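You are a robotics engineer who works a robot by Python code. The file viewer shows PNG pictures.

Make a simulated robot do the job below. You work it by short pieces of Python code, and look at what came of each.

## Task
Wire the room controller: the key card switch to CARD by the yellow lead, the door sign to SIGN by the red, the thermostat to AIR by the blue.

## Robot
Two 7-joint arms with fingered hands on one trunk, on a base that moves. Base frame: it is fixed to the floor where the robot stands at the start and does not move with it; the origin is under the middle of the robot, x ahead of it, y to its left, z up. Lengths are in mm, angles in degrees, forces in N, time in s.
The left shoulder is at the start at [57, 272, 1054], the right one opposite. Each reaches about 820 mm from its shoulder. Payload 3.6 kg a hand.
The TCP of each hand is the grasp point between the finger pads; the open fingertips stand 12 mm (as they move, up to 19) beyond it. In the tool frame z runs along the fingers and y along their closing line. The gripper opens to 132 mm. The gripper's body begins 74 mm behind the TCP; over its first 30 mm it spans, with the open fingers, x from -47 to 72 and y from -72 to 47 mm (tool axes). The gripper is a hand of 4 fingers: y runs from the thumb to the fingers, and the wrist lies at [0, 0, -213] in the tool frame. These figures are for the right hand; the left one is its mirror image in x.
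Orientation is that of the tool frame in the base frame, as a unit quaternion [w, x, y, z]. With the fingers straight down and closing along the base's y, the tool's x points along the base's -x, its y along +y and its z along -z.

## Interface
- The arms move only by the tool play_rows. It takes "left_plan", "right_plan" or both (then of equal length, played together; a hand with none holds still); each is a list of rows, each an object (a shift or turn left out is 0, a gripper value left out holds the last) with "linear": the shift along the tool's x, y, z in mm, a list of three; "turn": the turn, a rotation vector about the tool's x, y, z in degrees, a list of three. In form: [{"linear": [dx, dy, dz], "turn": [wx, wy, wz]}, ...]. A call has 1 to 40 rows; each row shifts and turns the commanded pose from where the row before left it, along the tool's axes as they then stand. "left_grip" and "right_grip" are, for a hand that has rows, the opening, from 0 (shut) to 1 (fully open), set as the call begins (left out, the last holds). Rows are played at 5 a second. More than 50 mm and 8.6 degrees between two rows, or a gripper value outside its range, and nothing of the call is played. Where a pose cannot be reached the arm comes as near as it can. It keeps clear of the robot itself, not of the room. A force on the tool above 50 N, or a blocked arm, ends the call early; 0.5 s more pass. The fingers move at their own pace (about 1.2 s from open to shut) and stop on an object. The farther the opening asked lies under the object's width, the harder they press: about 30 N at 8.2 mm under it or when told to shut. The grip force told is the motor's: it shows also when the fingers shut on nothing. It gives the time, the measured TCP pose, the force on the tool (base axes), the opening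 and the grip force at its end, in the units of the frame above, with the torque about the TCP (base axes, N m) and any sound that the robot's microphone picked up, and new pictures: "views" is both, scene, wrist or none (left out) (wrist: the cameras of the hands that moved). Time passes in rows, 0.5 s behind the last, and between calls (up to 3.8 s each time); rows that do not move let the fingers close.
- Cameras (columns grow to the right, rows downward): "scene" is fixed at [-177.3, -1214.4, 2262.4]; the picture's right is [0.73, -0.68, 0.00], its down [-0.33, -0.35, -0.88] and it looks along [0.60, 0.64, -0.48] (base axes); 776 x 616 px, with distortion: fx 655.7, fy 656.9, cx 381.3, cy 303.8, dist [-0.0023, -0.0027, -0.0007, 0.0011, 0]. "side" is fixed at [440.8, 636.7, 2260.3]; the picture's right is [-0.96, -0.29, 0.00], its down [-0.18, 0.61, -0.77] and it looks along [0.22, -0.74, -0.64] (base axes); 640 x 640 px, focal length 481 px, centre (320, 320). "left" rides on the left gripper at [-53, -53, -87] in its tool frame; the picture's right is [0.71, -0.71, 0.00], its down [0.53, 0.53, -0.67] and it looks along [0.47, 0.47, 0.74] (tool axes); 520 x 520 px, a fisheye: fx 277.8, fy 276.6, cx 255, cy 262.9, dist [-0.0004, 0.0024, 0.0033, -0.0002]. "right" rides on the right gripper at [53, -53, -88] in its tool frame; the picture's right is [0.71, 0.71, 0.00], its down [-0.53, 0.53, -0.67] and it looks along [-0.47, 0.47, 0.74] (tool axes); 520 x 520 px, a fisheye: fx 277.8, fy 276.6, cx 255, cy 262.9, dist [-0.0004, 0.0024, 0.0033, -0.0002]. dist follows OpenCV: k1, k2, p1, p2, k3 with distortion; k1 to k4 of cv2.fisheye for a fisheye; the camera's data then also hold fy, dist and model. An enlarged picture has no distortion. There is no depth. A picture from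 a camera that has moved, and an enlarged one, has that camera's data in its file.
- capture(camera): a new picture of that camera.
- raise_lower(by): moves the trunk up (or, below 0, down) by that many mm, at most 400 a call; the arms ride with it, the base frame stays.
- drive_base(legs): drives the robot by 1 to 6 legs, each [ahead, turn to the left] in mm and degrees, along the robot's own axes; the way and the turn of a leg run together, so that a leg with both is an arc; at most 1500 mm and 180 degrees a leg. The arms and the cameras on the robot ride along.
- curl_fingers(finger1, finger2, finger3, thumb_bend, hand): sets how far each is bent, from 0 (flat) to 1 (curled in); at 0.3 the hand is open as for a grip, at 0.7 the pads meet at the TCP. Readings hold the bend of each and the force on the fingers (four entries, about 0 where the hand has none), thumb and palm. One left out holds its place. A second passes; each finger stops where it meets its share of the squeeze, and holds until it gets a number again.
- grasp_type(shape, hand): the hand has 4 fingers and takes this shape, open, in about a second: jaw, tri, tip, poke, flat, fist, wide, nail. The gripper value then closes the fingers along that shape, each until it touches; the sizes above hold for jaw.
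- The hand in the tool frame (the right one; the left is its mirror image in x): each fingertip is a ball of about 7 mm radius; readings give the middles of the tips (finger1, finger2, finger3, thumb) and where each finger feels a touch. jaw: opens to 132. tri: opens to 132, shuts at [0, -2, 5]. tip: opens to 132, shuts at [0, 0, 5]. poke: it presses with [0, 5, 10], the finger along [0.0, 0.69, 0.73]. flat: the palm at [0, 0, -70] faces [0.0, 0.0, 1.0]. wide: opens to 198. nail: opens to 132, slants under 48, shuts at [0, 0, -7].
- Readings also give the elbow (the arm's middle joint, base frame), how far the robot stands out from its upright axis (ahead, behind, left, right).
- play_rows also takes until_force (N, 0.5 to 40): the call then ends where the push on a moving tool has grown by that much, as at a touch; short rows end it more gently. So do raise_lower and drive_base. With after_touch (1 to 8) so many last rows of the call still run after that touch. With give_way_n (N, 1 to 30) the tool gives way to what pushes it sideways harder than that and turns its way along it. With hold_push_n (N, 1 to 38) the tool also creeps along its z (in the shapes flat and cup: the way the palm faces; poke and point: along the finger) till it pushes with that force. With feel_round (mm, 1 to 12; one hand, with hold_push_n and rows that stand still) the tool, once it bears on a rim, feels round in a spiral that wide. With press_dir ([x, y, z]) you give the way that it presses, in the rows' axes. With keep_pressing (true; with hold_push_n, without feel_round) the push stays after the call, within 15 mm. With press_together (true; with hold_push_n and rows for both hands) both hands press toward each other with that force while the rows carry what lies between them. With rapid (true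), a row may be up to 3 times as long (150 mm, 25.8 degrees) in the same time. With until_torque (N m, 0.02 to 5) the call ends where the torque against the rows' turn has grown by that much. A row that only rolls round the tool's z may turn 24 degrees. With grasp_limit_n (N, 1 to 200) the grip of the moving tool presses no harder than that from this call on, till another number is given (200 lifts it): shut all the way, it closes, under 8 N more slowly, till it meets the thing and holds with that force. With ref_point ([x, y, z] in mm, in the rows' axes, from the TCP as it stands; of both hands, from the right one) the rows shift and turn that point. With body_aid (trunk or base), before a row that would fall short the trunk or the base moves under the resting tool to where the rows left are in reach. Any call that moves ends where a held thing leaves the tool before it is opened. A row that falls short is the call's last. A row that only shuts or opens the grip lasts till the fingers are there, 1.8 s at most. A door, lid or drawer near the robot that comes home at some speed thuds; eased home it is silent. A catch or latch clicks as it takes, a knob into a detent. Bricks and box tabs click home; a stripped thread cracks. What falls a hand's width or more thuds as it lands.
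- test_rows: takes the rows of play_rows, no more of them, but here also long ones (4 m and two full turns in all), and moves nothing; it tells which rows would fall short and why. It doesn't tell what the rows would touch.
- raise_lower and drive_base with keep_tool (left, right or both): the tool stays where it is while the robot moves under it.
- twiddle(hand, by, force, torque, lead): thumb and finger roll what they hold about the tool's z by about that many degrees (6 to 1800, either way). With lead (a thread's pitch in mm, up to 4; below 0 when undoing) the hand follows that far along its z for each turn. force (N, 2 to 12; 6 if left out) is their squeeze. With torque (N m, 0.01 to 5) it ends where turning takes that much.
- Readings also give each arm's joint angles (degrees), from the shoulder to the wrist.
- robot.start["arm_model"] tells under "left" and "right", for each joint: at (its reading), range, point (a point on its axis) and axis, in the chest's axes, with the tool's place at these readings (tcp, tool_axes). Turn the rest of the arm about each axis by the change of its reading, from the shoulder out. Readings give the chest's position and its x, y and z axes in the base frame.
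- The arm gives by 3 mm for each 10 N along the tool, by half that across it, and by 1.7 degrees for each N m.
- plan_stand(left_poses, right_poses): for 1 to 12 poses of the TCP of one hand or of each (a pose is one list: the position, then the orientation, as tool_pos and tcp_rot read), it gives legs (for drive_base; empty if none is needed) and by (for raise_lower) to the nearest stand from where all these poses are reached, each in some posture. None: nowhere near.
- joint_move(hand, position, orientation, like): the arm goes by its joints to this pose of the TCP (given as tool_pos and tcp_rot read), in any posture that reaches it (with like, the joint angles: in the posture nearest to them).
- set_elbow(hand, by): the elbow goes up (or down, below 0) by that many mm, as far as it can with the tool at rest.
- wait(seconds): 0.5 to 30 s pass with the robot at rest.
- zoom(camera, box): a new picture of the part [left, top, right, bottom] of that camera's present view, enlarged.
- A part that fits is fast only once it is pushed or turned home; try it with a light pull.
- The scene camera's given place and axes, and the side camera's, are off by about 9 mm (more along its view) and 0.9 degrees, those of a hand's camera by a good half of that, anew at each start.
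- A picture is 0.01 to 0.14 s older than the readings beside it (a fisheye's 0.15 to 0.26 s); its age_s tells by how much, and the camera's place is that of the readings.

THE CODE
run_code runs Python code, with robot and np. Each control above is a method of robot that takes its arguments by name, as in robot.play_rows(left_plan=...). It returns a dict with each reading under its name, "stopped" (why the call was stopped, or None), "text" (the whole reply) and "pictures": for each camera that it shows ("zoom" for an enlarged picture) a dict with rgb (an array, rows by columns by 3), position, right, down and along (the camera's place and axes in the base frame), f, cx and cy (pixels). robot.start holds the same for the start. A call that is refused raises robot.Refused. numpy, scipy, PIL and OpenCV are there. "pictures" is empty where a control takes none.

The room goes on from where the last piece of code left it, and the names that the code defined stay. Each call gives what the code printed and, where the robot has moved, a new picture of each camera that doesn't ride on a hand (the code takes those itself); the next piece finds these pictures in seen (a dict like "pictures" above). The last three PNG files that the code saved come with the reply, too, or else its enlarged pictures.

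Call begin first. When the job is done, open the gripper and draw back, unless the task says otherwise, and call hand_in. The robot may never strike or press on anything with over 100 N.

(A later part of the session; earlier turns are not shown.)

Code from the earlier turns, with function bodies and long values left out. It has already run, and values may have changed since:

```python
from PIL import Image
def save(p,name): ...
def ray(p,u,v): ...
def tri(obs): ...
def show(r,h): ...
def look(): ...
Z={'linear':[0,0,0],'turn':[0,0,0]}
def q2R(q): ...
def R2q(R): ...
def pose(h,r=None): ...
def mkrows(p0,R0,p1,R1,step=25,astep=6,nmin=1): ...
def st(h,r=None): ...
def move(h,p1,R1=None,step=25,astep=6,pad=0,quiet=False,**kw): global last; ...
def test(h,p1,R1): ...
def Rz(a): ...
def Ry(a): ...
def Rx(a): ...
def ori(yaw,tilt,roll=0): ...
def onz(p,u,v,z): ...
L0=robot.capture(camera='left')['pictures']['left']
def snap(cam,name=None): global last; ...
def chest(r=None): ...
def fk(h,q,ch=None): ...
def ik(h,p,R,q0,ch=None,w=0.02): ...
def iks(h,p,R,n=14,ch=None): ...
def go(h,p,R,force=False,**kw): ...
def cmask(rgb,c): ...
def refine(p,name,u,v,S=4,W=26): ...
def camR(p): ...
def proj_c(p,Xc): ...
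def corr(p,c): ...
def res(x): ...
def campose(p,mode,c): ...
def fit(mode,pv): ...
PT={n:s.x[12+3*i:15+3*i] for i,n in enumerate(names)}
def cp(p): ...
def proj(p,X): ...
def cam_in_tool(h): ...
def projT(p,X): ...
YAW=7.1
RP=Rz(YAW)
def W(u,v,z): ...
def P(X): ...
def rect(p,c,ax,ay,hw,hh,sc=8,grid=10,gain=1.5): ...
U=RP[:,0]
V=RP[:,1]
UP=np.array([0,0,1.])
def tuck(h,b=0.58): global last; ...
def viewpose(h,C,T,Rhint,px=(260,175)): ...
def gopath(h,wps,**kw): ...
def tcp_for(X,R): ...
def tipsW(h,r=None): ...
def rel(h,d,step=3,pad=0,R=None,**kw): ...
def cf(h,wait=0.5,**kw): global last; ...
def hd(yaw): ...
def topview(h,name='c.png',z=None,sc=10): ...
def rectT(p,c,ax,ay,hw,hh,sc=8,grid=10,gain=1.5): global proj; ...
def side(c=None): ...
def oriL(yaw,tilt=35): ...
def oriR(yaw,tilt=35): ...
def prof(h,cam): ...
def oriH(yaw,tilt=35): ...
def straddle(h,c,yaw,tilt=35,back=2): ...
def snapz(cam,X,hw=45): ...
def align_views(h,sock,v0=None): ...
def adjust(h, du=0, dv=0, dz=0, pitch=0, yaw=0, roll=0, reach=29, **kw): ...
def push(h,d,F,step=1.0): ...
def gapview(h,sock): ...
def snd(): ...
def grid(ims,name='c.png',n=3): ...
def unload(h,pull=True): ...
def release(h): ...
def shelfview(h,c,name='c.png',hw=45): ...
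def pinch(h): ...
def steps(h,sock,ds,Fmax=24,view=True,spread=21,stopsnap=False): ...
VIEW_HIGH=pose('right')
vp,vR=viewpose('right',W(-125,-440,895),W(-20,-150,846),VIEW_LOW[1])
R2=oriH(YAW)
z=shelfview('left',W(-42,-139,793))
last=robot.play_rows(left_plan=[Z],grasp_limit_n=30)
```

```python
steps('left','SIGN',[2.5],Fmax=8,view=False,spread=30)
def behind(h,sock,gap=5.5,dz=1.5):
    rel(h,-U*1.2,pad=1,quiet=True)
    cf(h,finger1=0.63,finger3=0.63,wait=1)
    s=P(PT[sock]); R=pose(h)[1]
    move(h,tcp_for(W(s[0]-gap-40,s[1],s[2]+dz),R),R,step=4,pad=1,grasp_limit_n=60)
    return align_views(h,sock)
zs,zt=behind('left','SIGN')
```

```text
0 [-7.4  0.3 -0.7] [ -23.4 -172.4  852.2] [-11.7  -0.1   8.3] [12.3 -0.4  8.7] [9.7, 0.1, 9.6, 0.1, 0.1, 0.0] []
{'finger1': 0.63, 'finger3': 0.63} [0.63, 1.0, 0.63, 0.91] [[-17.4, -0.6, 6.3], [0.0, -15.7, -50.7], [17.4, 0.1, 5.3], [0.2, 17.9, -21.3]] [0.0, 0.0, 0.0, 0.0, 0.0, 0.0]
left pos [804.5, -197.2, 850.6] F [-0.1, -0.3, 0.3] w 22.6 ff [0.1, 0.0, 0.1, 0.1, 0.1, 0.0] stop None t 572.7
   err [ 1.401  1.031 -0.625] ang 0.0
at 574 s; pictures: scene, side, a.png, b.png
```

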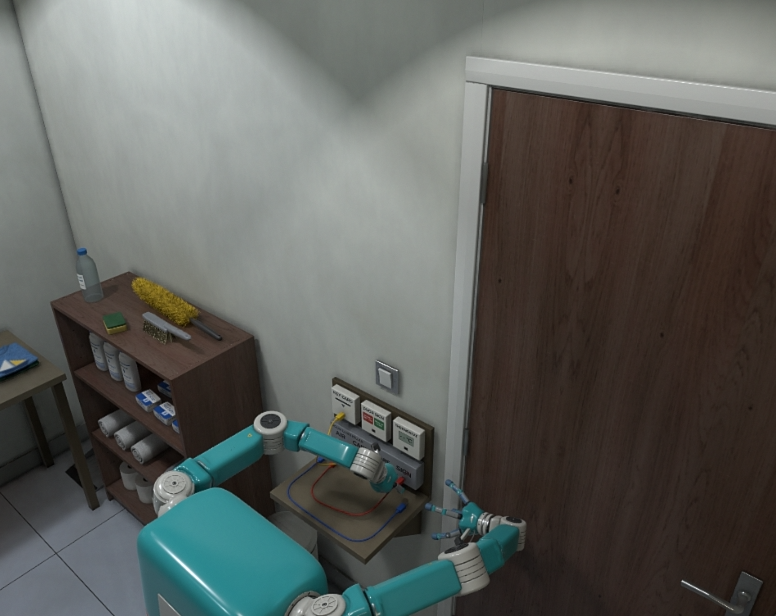

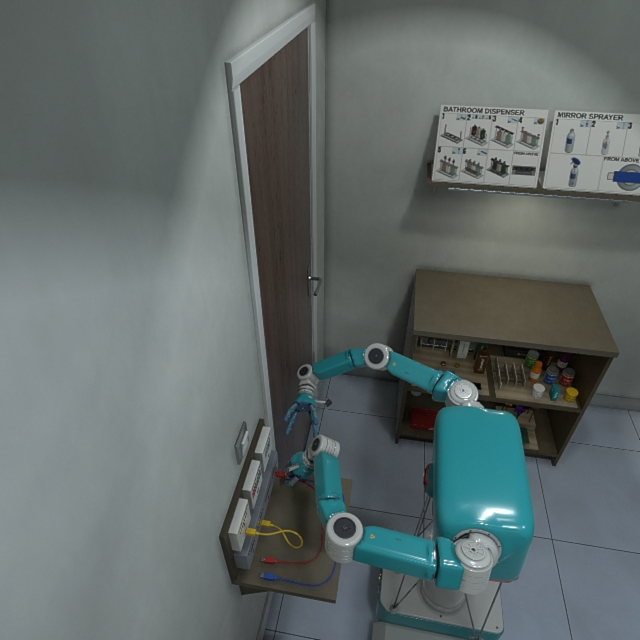

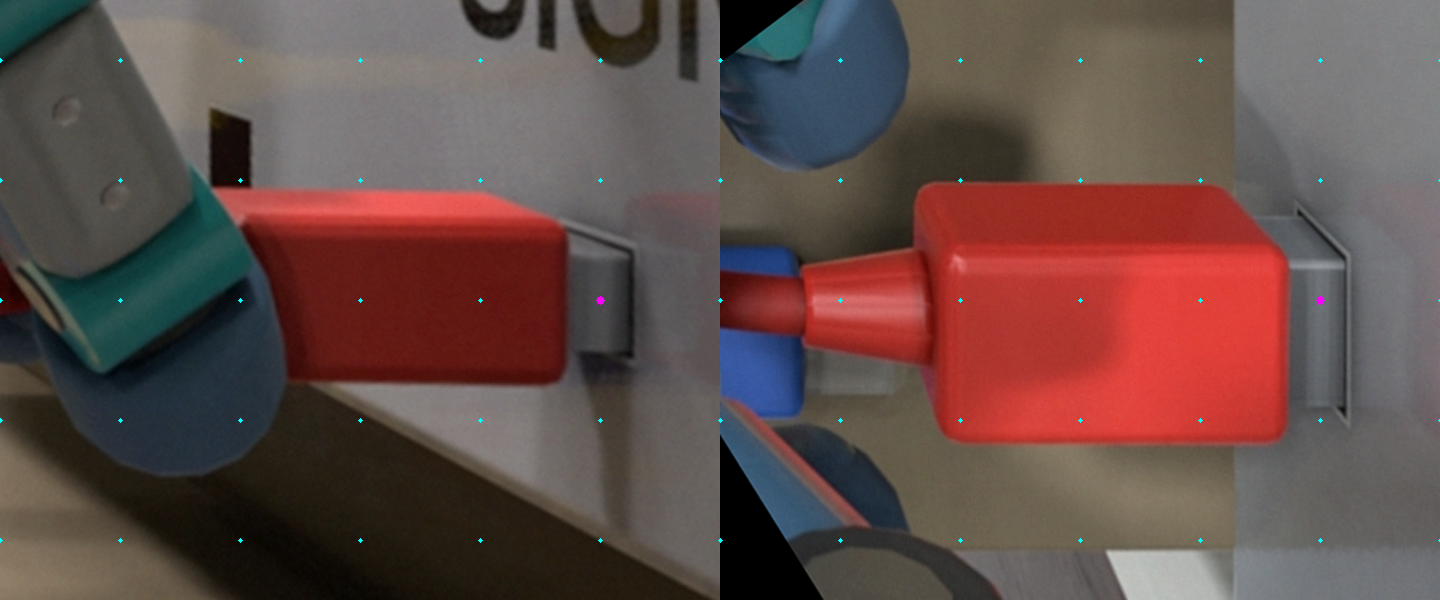

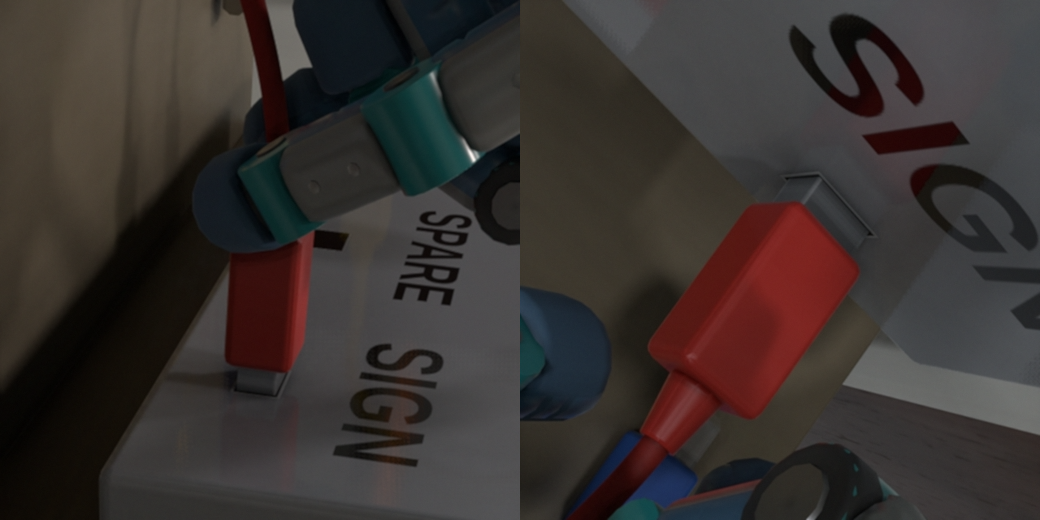

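```python
def home(h,sock,dz=0,dv=0):
    adjust(h,dz=dz,dv=dv,quiet=True)
    cf(h,finger1=0.68,finger3=0.68)
    cf(h,finger1=0.705,finger3=0.705,wait=0.7)
    steps(h,sock,[3,2.5,2,2,2,2,1.5,1.5,1.5,1.5,1.5,1.5],Fmax=18,stopsnap=True)
home('left','SIGN',dz=2.2,dv=-0.3)
```

```text
{'finger1': 0.68, 'finger3': 0.68} [0.68, 1.0, 0.68, 0.92] [[-10.5, 0.1, 6.1], [0.0, -15.7, -50.7], [10.1, 0.6, 5.7], [0.2, 17.9, -21.3]] [0.1, 0.1, 0.1, 0.0, 0.0, 0.0]
{'finger1': 0.705, 'finger3': 0.705} [0.68, 1.0, 0.69, 0.92] [[-9.7, 0.5, 5.6], [0.0, -15.7, -50.7], [7.5, 0.5, 5.9], [0.2, 17.9, -21.3]] [3.3, 0.1, 3.1, 0.1, 0.0, 0.1]
0 [-6.2  0.1  0.4] [ -44.  -172.4  847.9] [-9.7  0.5  5.6] [7.5 0.5 5.9] [3.8, 0.0, 3.8, 0.0, 0.1, 0.1] []
1 [-8.1 -0.3 -0.1] [ -42.8 -173.2  848.3] [-9.7  0.5  5.6] [7.5 0.5 5.9] [4.4, 0.1, 4.1, 0.1, 0.0, 0.1] []
2 [-10.5   0.1   0. ] [ -41.8 -174.1  847.6] [-9.7  0.5  5.6] [ 6.8 -0.3  5. ] [4.7, 0.1, 4.4, 0.0, 0.1, 0.1] []
3 [-8.9 -0.2  0.3] [ -38.7 -172.8  847.1] [-9.7  0.5  5.6] [ 6.8 -0.3  5. ] [4.4, 0.0, 4.1, 0.0, 0.0, 0.0] ['heard: snap']
4 [-9.9  0.8 -0.5] [ -37.5 -173.5  846.8] [-9.7  0.5  5.6] [ 6.8 -0.3  5. ] [5.0, 0.0, 4.3, 0.0, 0.0, 0.1] []
at 586 s; pictures: scene, side, c.png
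```

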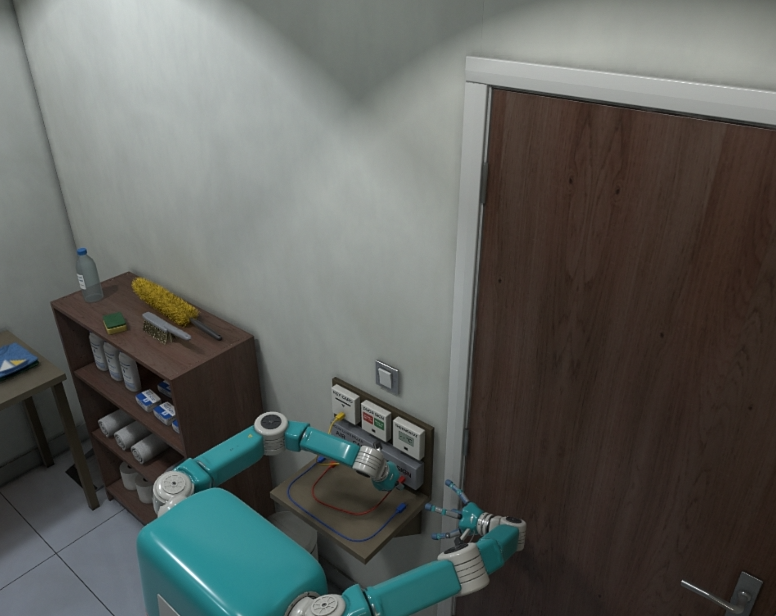

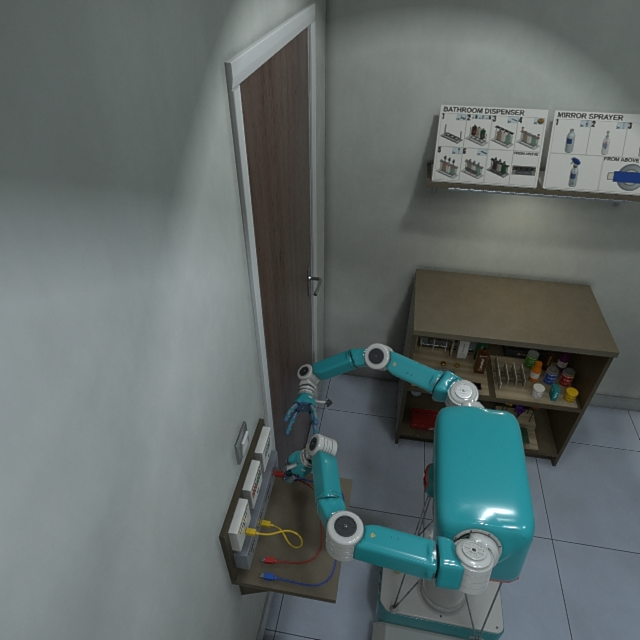

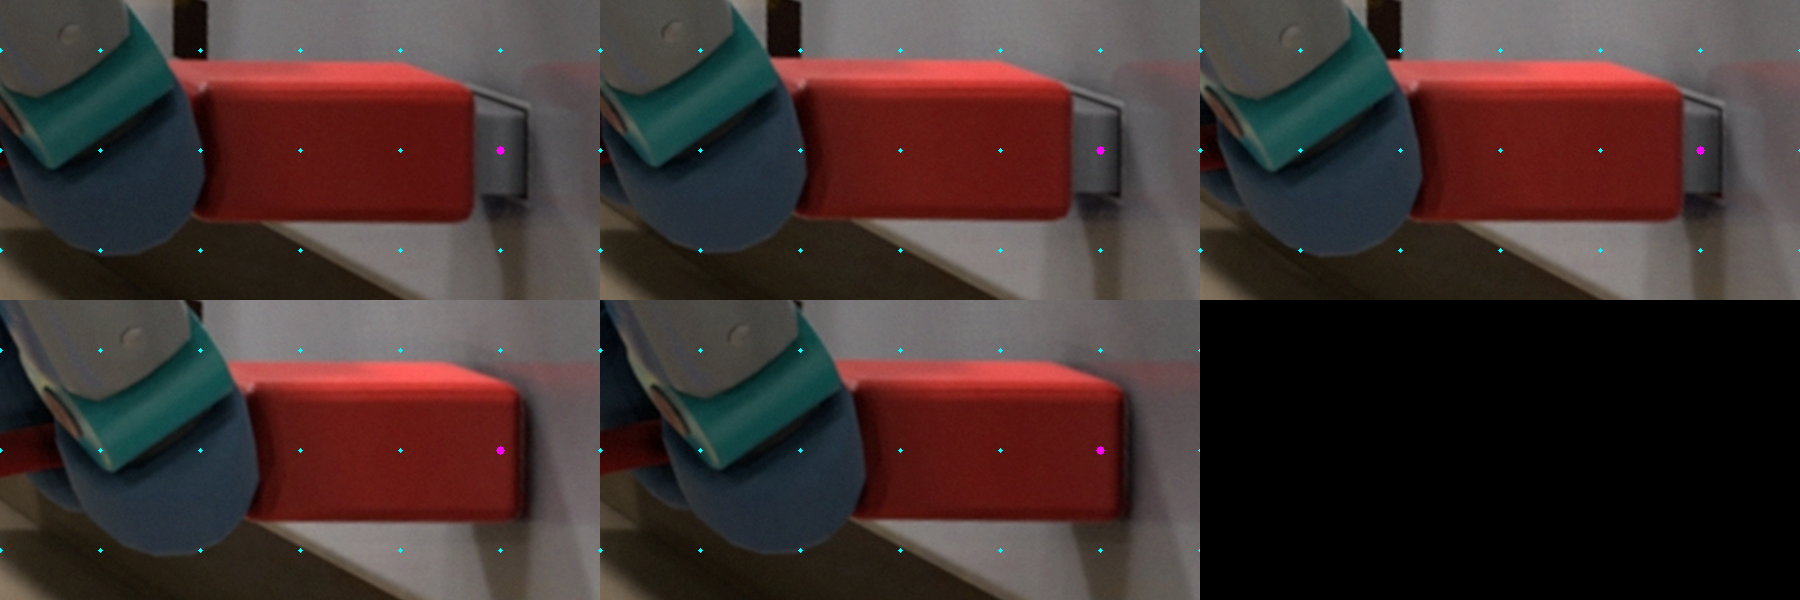

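```python
release('left')
go('left',tcp_for(W(-190,-120,960),R2),R2,step=20)
print('bottom front',P(onz(L0,211,120,0)))
S=seen['scene']
for z_ in [1000,1050,1100]: print(z_,P(onz(S,175,377,z_)),P(onz(S,255,337,z_)))
q=np.array(last['left_joint angles'])
for t in [W(-190,180,960),W(-60,175,830),W(-55,126,789),W(-43,80,789)]:
    q,e=ik('left',tcp_for(t,R2),R2,q); print(q.round(),e,P(fk('left',q)[2][3]))
p=snap('right','a.png')
```

```text
{'finger1': 0.6, 'finger3': 0.6} [0.6, 1.0, 0.6, 0.92] [[-23.5, -0.2, 5.2], [0.0, -15.7, -50.7], [22.7, -0.3, 4.5], [0.2, 17.9, -21.3]] [0.2, 0.1, 0.0, 0.0, 0.0, 0.1]
left pos [801.3, -199.4, 881.3] F [-0.3, -0.2, -0.1] w 25.2 ff [0.0, 0.0, 0.0, 0.0, 0.1, 0.0] stop None t 591.7
   err [-0.192 -1.417 -0.2  ] ang 0.3
left pos [653.3, -163.9, 965.5] F [0.4, -0.2, -0.2] w 25.2 ff [0.0, 0.1, 0.0, 0.0, 0.1, 0.0] stop None t 593.9
   err [0.105 0.859 1.404] ang 0.6
bottom front [-293.67   545.948    0.   ]
1000 [-218.95   608.932 1000.   ] [ 116.594  598.696 1000.   ]
1050 [-255.697  542.872 1050.   ] [  66.557  533.041 1050.   ]
1100 [-292.444  476.813 1100.   ] [  16.52   467.387 1100.   ]
[ 93. 100. -70. 135. -99.  70.  62.] 0.01826038610629019 [-499.489  403.057 1136.407]
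[  80.   78.  -79.  109. -118.   57.   61.] 0.004676227081313798 [-392.457  367.276 1070.123]
[  78.   68.  -80.  107. -126.   59.   70.] 0.0035725402182906923 [-358.802  341.212 1041.819]
[  80.   61.  -80.  104. -127.   63.   73.] 0.001609847215651961 [-330.66   310.115 1033.841]
at 594 s; pictures: scene, side, a.png
```

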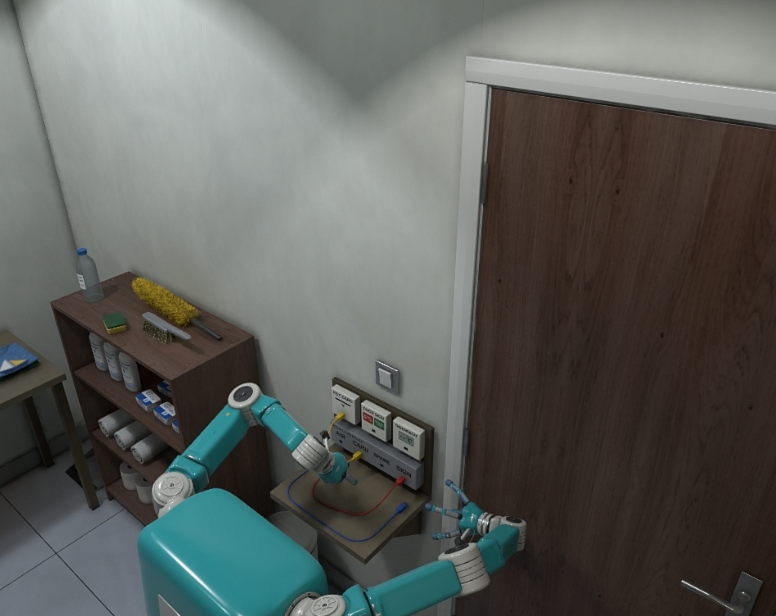

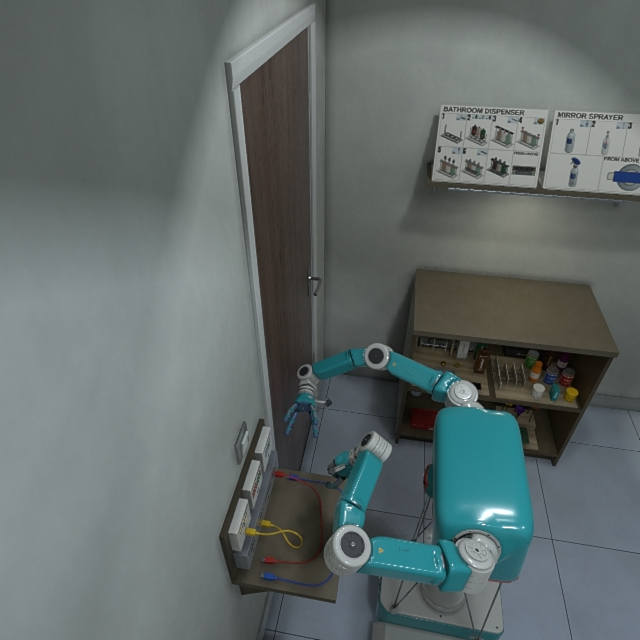

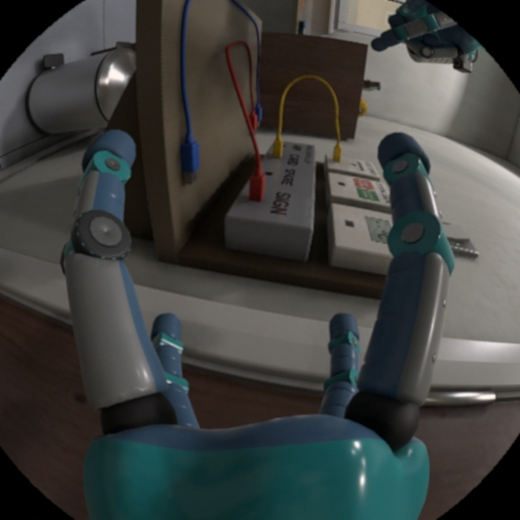

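```python
go('right',VIEW_HIGH[0]-U*15-V*15,VIEW_HIGH[1])
go('left',tcp_for(W(-170,0,1000),R2),R2,step=25)
go('left',tcp_for(W(-130,170,980),R2),R2,step=25)
go('left',tcp_for(W(-85,160,845),R2),R2,step=15); print(last['left_elbow'])
go('left',tcp_for(W(-80,135,835),R2),R2,step=8)
z=shelfview('left',W(-46,100,793),hw=50)
p=snap('right','a.png')
```

```text
right pos [791.9, -293.9, 970.5] F [-0.1, -0.2, -0.4] w 132.2 ff [0.0, 0.0, 0.0, 0.0, 0.1, 0.1] stop None t 595.8
   err [0.131 2.339 1.1  ] ang 0.2
left pos [658.1, -42.2, 1000.7] F [0.8, 0.5, -0.2] w 24.8 ff [0.1, 0.0, 0.1, 0.0, 0.1, 0.1] stop None t 597.5
   err [-0.109  1.007 -3.396] ang 0.4
left pos [676.0, 129.8, 987.7] F [-0.1, 0.1, -0.2] w 25.0 ff [0.0, 0.1, 0.0, 0.0, 0.1, 0.0] stop None t 599.3
   err [-0.89  -0.633  3.604] ang 0.2
left pos [722.5, 126.8, 848.6] F [-0.4, 0.4, 0.7] w 25.0 ff [0.0, 0.0, 0.0, 0.1, 0.1, 0.0] stop None t 601.9
   err [-0.281  0.728 -0.496] ang 0.1
[386.9, 303.6, 1048.6]
left pos [730.0, 100.2, 839.5] F [0.0, 0.2, 0.6] w 25.0 ff [0.0, 0.0, 0.0, 0.0, 0.0, 0.0] stop None t 603.2
   err [-0.833 -1.682  0.404] ang 0.1
at 604 s; pictures: scene, side, c.png, b.png, a.png
```

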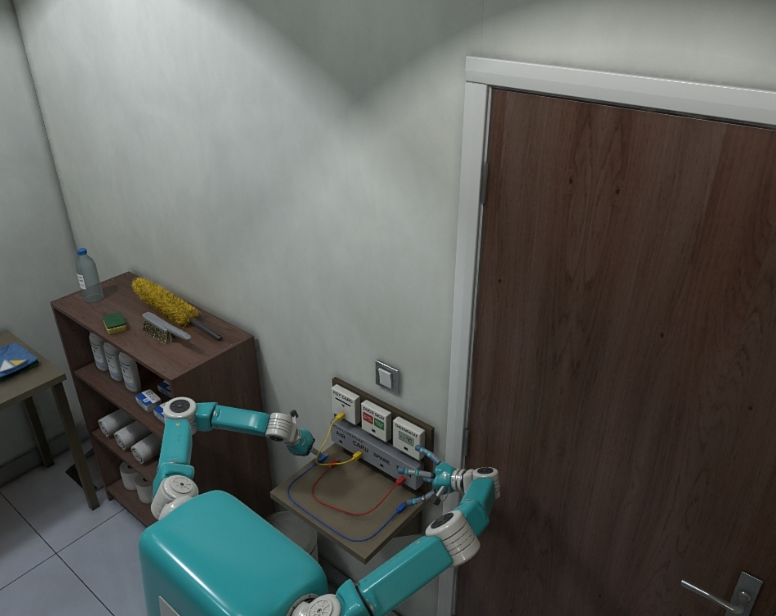

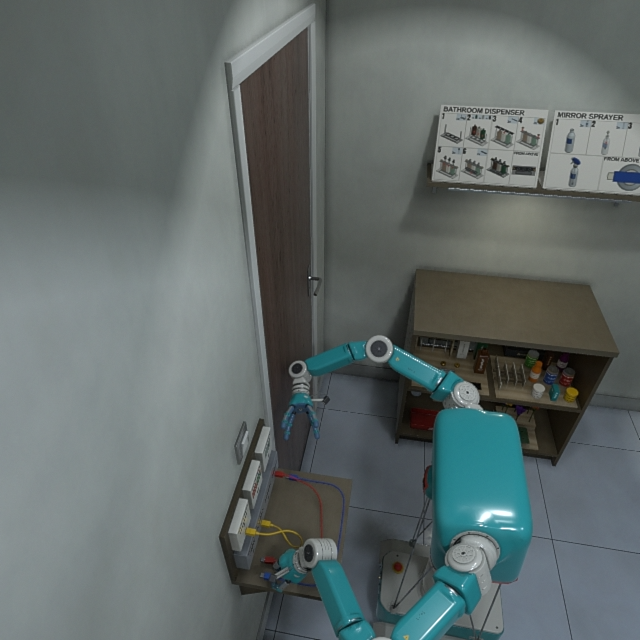

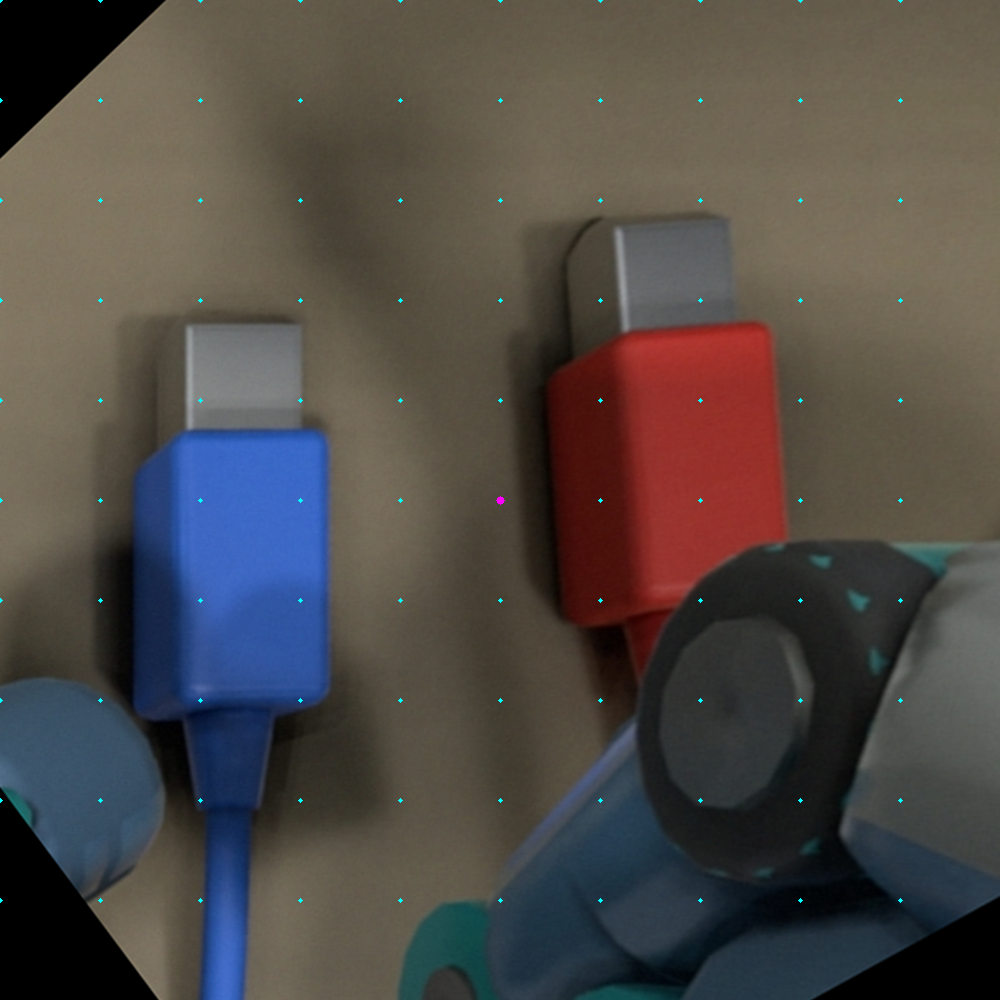

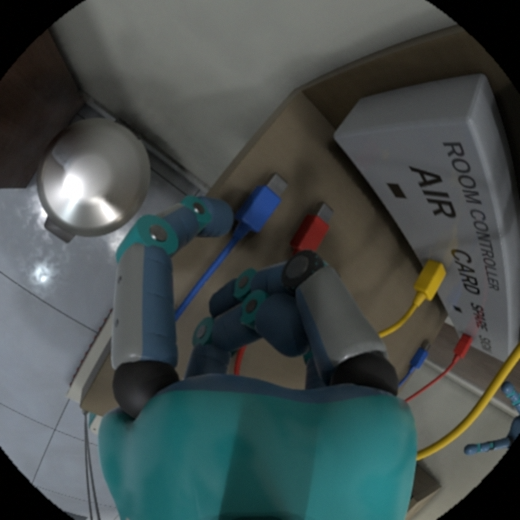

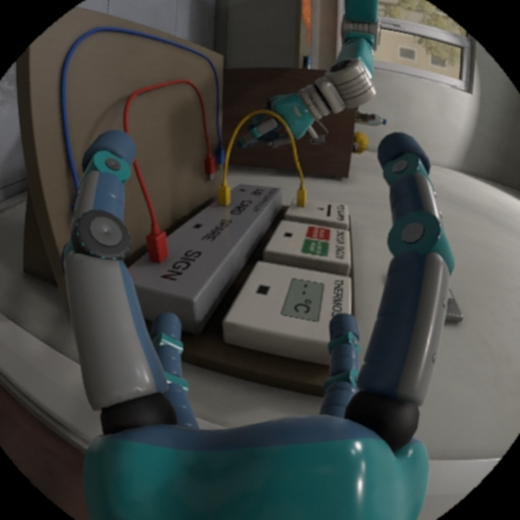

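```python
last=robot.play_rows(left_plan=[Z],grasp_limit_n=30)
R3=oriH(11)
move('left',tcp_for(W(-50,135,814),R3),R3,step=8,until_force=3)
move('left',tcp_for(W(-47,80,812),R3),R3,step=4,until_force=3,pad=2)
z=snapz('right',W(-70,50,890),85); save(z,'a.png')
r=robot.zoom(camera='side',box=[215,485,345,615]); save(r['pictures']['zoom'],'b.png')
```

```text
left pos [759.4, 107.8, 817.8] F [0.4, 0.3, -0.6] w 25.1 ff [0.0, 0.0, 0.1, 0.1, 0.0, 0.1] stop None t 606.3
   err [-1.234  2.403 -0.296] ang 0.4
left pos [772.0, 50.1, 814.9] F [-0.13, -0.14, 0.08] w 25.1 ff [0.0, 0.1, 0.0, 0.0, 0.0, 0.0] stop None t 610.0
   err [ 1.591 -1.09  -1.196] ang 0.2
at 611 s; pictures: scene, side, a.png, b.png
```

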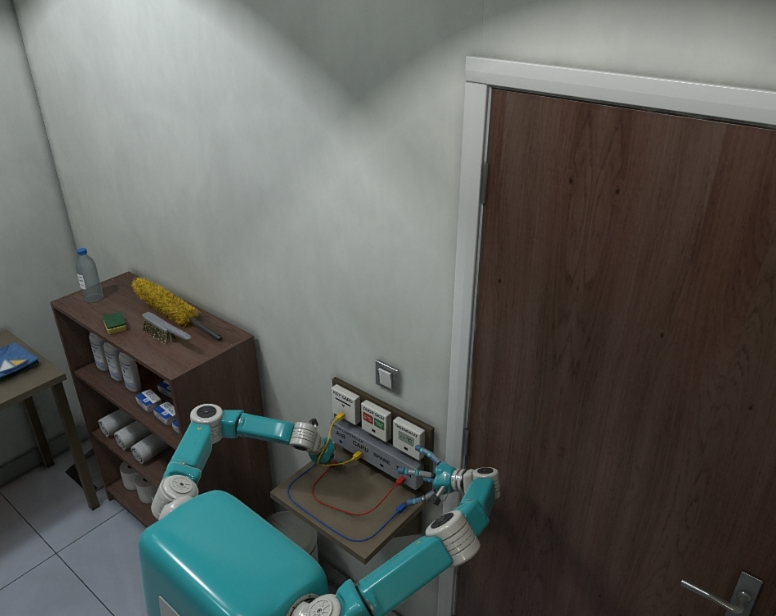

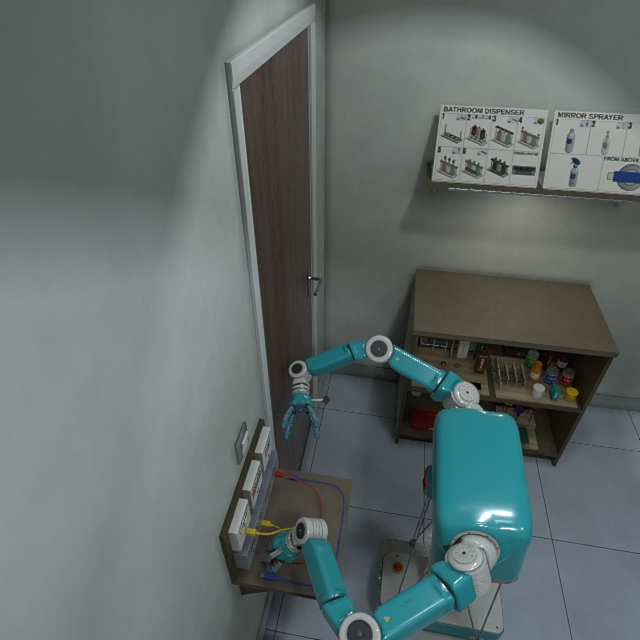

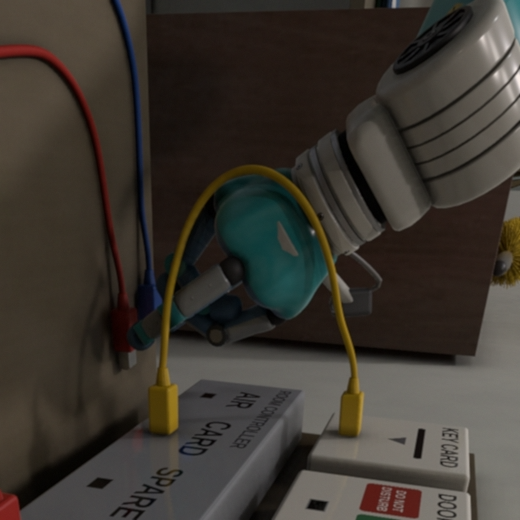

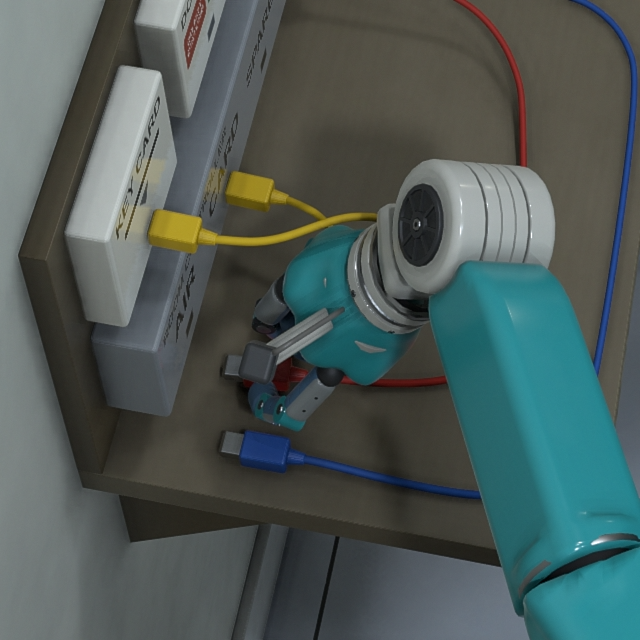

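```python
straddle('left',W(-42.2,79.5,787),11,back=5)
rel('left',UP*1.0,pad=1)
topview('left');
ok=pinch('left')
if ok:
    rel('left',UP*20-U*5,step=5); show(last,'left')
    move('left',tcp_for(W(-110,110,835),R3),R3,step=8,until_force=4)
    move('left',tcp_for(W(-185,90,880),R2),R2,step=10,until_force=4)
    z=snapz('right',W(-130,30,860),120); save(z,'a.png')
    r=robot.zoom(camera='scene',box=[265,400,430,560]); save(r['pictures']['zoom'],'b.png')
```

```text
left pos [769.7, 50.8, 814.8] F [0.7, 0.4, 0.1] w 25.1 ff [0.0, 0.0, 0.0, 0.0, 0.0, 0.0] stop None t 611.0
   err [-0.626  0.467 -1.296] ang 0.2
left pos [770.2, 49.0, 795.7] F [-0.3, 0.4, 0.1] w 26.6 ff [0.3, 0.1, 0.1, 0.0, 0.0, 0.0] stop stopped in row 13 (left hand): the force on the tool changed by as much as was asked; the commanded pose now lies on the row's line, as far along as the tool got t 615.3
   err [-0.126 -1.333  6.604] ang 0.4
tips [array([-48.974, 102.812, 789.954]), array([-45.842,  55.22 , 792.246])]
left pos [770.7, 50.5, 795.0] F [0.7, 0.3, -0.2] w 25.0 ff [0.0, 0.0, 0.0, 0.1, 0.1, 0.1] stop None t 615.8
   err [ 0.5  1.5 -1.7] ang 0.0
{'finger1': 0.635, 'finger3': 0.635} [0.63, 1.0, 0.63, 0.92] [[-18.1, -1.1, 4.7], [-0.1, -16.3, -50.2], [18.6, -0.3, 5.4], [0.2, 17.9, -21.3]] [0.0, 0.0, 0.0, 0.0, 0.0, 0.0]
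{'finger1': 0.655, 'finger3': 0.655} [0.65, 1.0, 0.65, 0.91] [[-15.1, -0.4, 4.1], [0.0, -15.6, -50.6], [15.0, 0.4, 5.2], [0.2, 17.9, -21.3]] [0.0, 0.0, 0.0, 0.1, 0.0, 0.0]
{'finger1': 0.67, 'finger3': 0.67} [0.66, 1.0, 0.66, 0.92] [[-12.1, 0.2, 6.0], [0.0, -15.6, -50.6], [12.5, -0.2, 5.8], [0.2, 17.9, -21.3]] [5.1, 0.0, 5.1, 0.0, 0.0, 0.0]
{'finger1': 0.69, 'finger3': 0.69} [0.65, 1.0, 0.65, 0.92] [[-12.6, -0.1, 8.0], [-0.7, -16.5, -50.1], [11.4, 0.3, 7.9], [0.2, 17.9, -21.3]] [9.4, 0.0, 9.1, 0.0, 0.0, 0.1]
left pos [765.7, 51.0, 814.0] F [-0.2, 0.1, -0.9] w 21.9 ff [8.6, 0.1, 8.7, 0.1, 0.0, 0.1] stop None t 624.4
   err [-0.138  1.318 -2.3  ] ang 0.0
left pos [765.7, 51.0, 814.0] w 21.9 bend [0.65, 1.0, 0.65, 0.9] tips [[-12.6, -0.1, 8.0], [0.7, -16.1, -50.8], [11.4, 0.3, 7.9], [0.2, 17.9, -21.3]] stop None
left pos [742.9, 59.4, 825.2] F [3.1, 0.1, -0.3] w 21.9 ff [8.7, 0.0, 8.6, 0.0, 0.0, 0.0] stop stopped in row 5 (left hand): the force on the tool changed by as much as was asked; the commanded pose now lies on the row's line, as far along as the tool got t 626.3
   err [ 38.716 -13.773 -13.896] ang 0.5
left pos [741.5, 59.5, 824.7] F [4.3, -0.2, 0.1] w 21.9 ff [8.7, 0.1, 8.7, 0.0, 0.0, 0.0] stop stopped in row 2 (left hand): the force on the tool changed by as much as was asked; the commanded pose now lies on the row's line, as far along as the tool got t 627.4
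   err [109.3    15.251 -59.396] ang 4.1
at 628 s; pictures: scene, side, c.png, a.png, b.png
```

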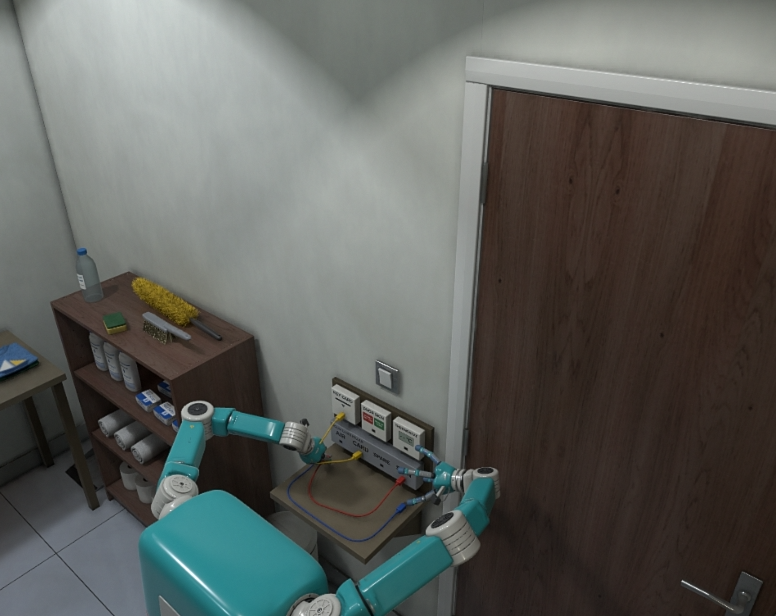

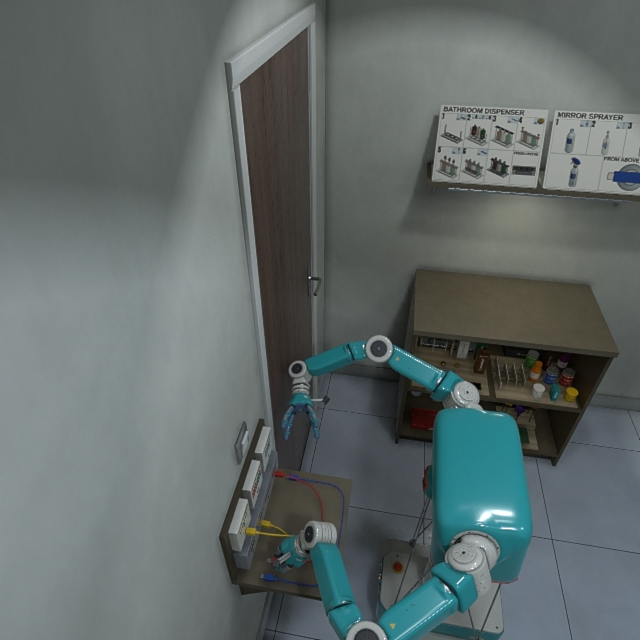

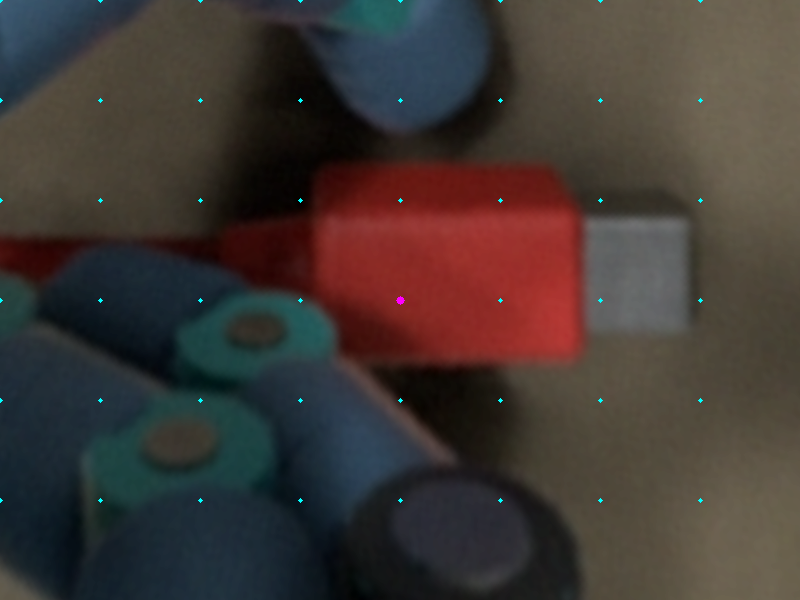

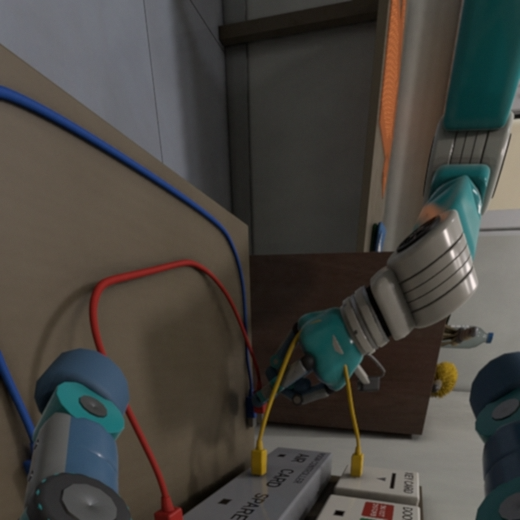

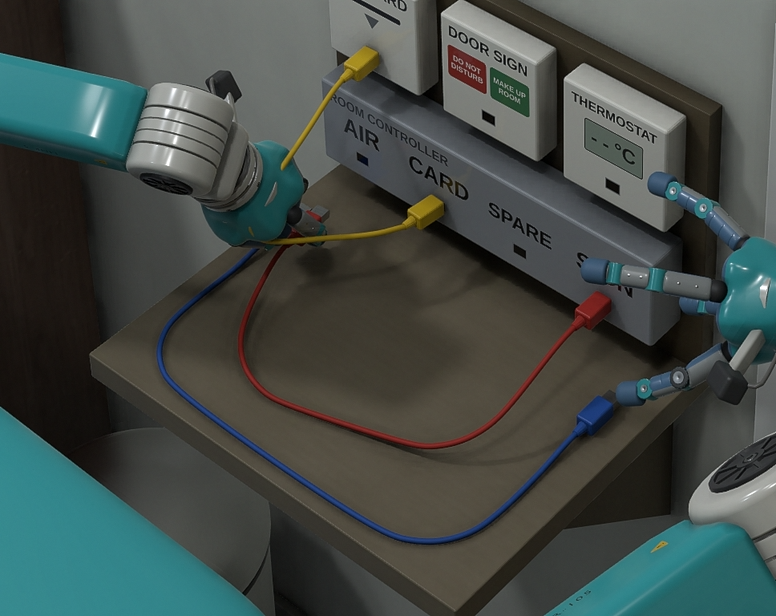

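```python
r=robot.zoom(camera='scene',box=[295,425,365,485]); save(r['pictures']['zoom'],'c.png')
move('left',tcp_for(W(-52,82,812),R3),R3,step=4,pad=2)
z=snapz('right',W(-90,50,880),60); save(z,'a.png')
r=robot.zoom(camera='scene',box=[295,420,365,480]); save(r['pictures']['zoom'],'b.png')
```

```text
left pos [765.7, 50.2, 817.1] F [0.03, 0.26, -0.15] w 22.0 ff [8.6, 0.1, 8.7, 0.0, 0.0, 0.0] stop None t 629.8
   err [ 0.5   -2.356  1.004] ang 0.8
at 630 s; pictures: scene, side, c.png, a.png, b.png
```

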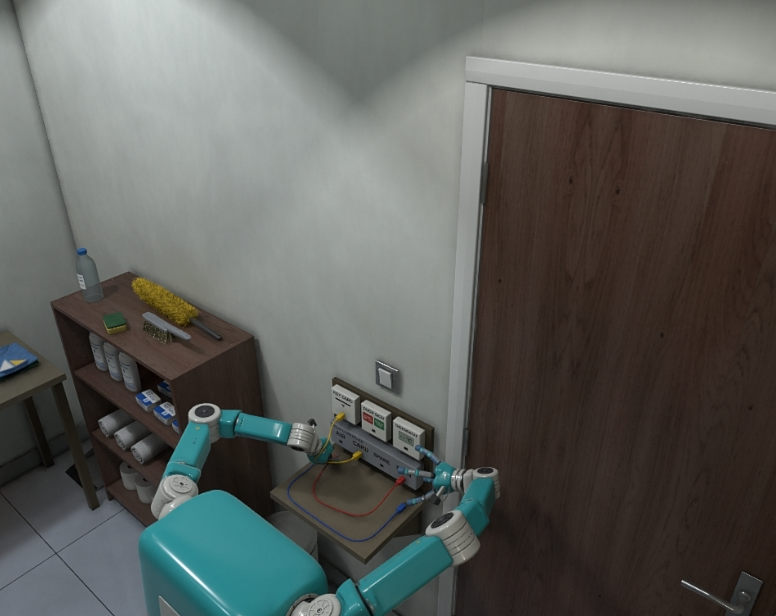

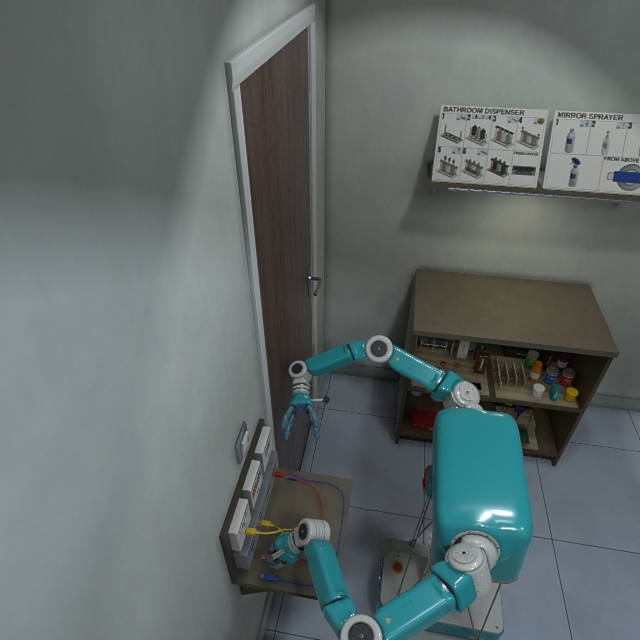

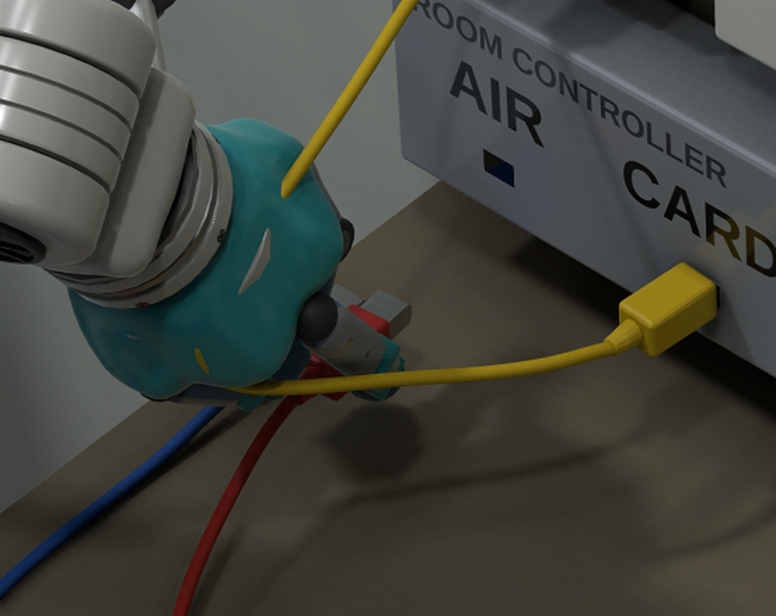

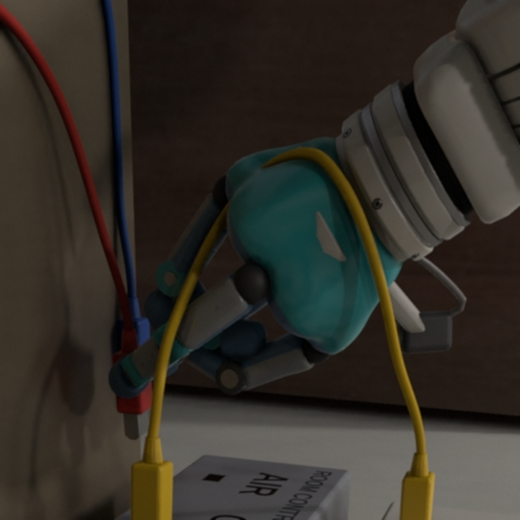

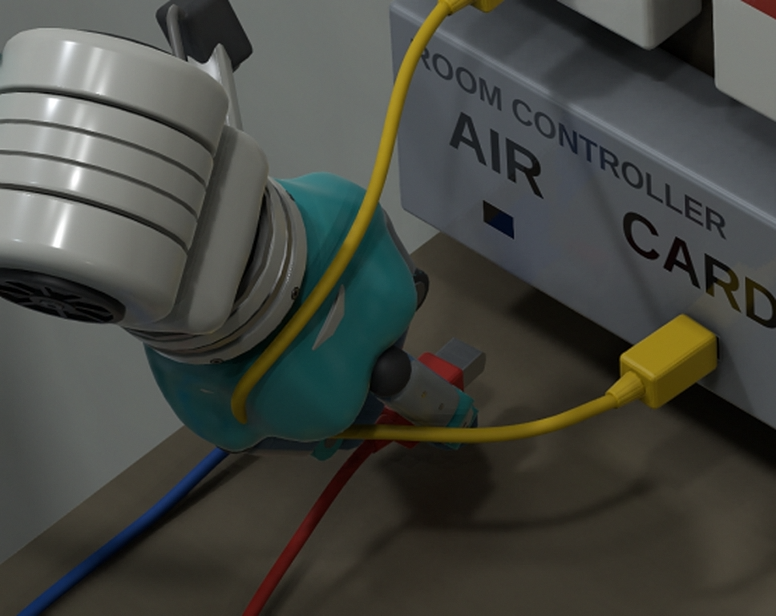

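```python
move('left',tcp_for(W(-50,150,815),R3),R3,step=5,until_force=2.5,pad=2)
z=snapz('right',W(-90,50,880),60); save(z,'a.png')
r=robot.zoom(camera='scene',box=[275,410,375,490]); save(r['pictures']['zoom'],'b.png')
```

```text
left pos [759.4, 122.8, 818.2] F [-0.07, -0.24, -0.02] w 22.0 ff [8.5, 0.0, 8.8, 0.0, 0.0, 0.0] stop None t 633.9
   err [ 0.62   2.518 -0.896] ang 0.2
at 634 s; pictures: scene, side, a.png, b.png
```

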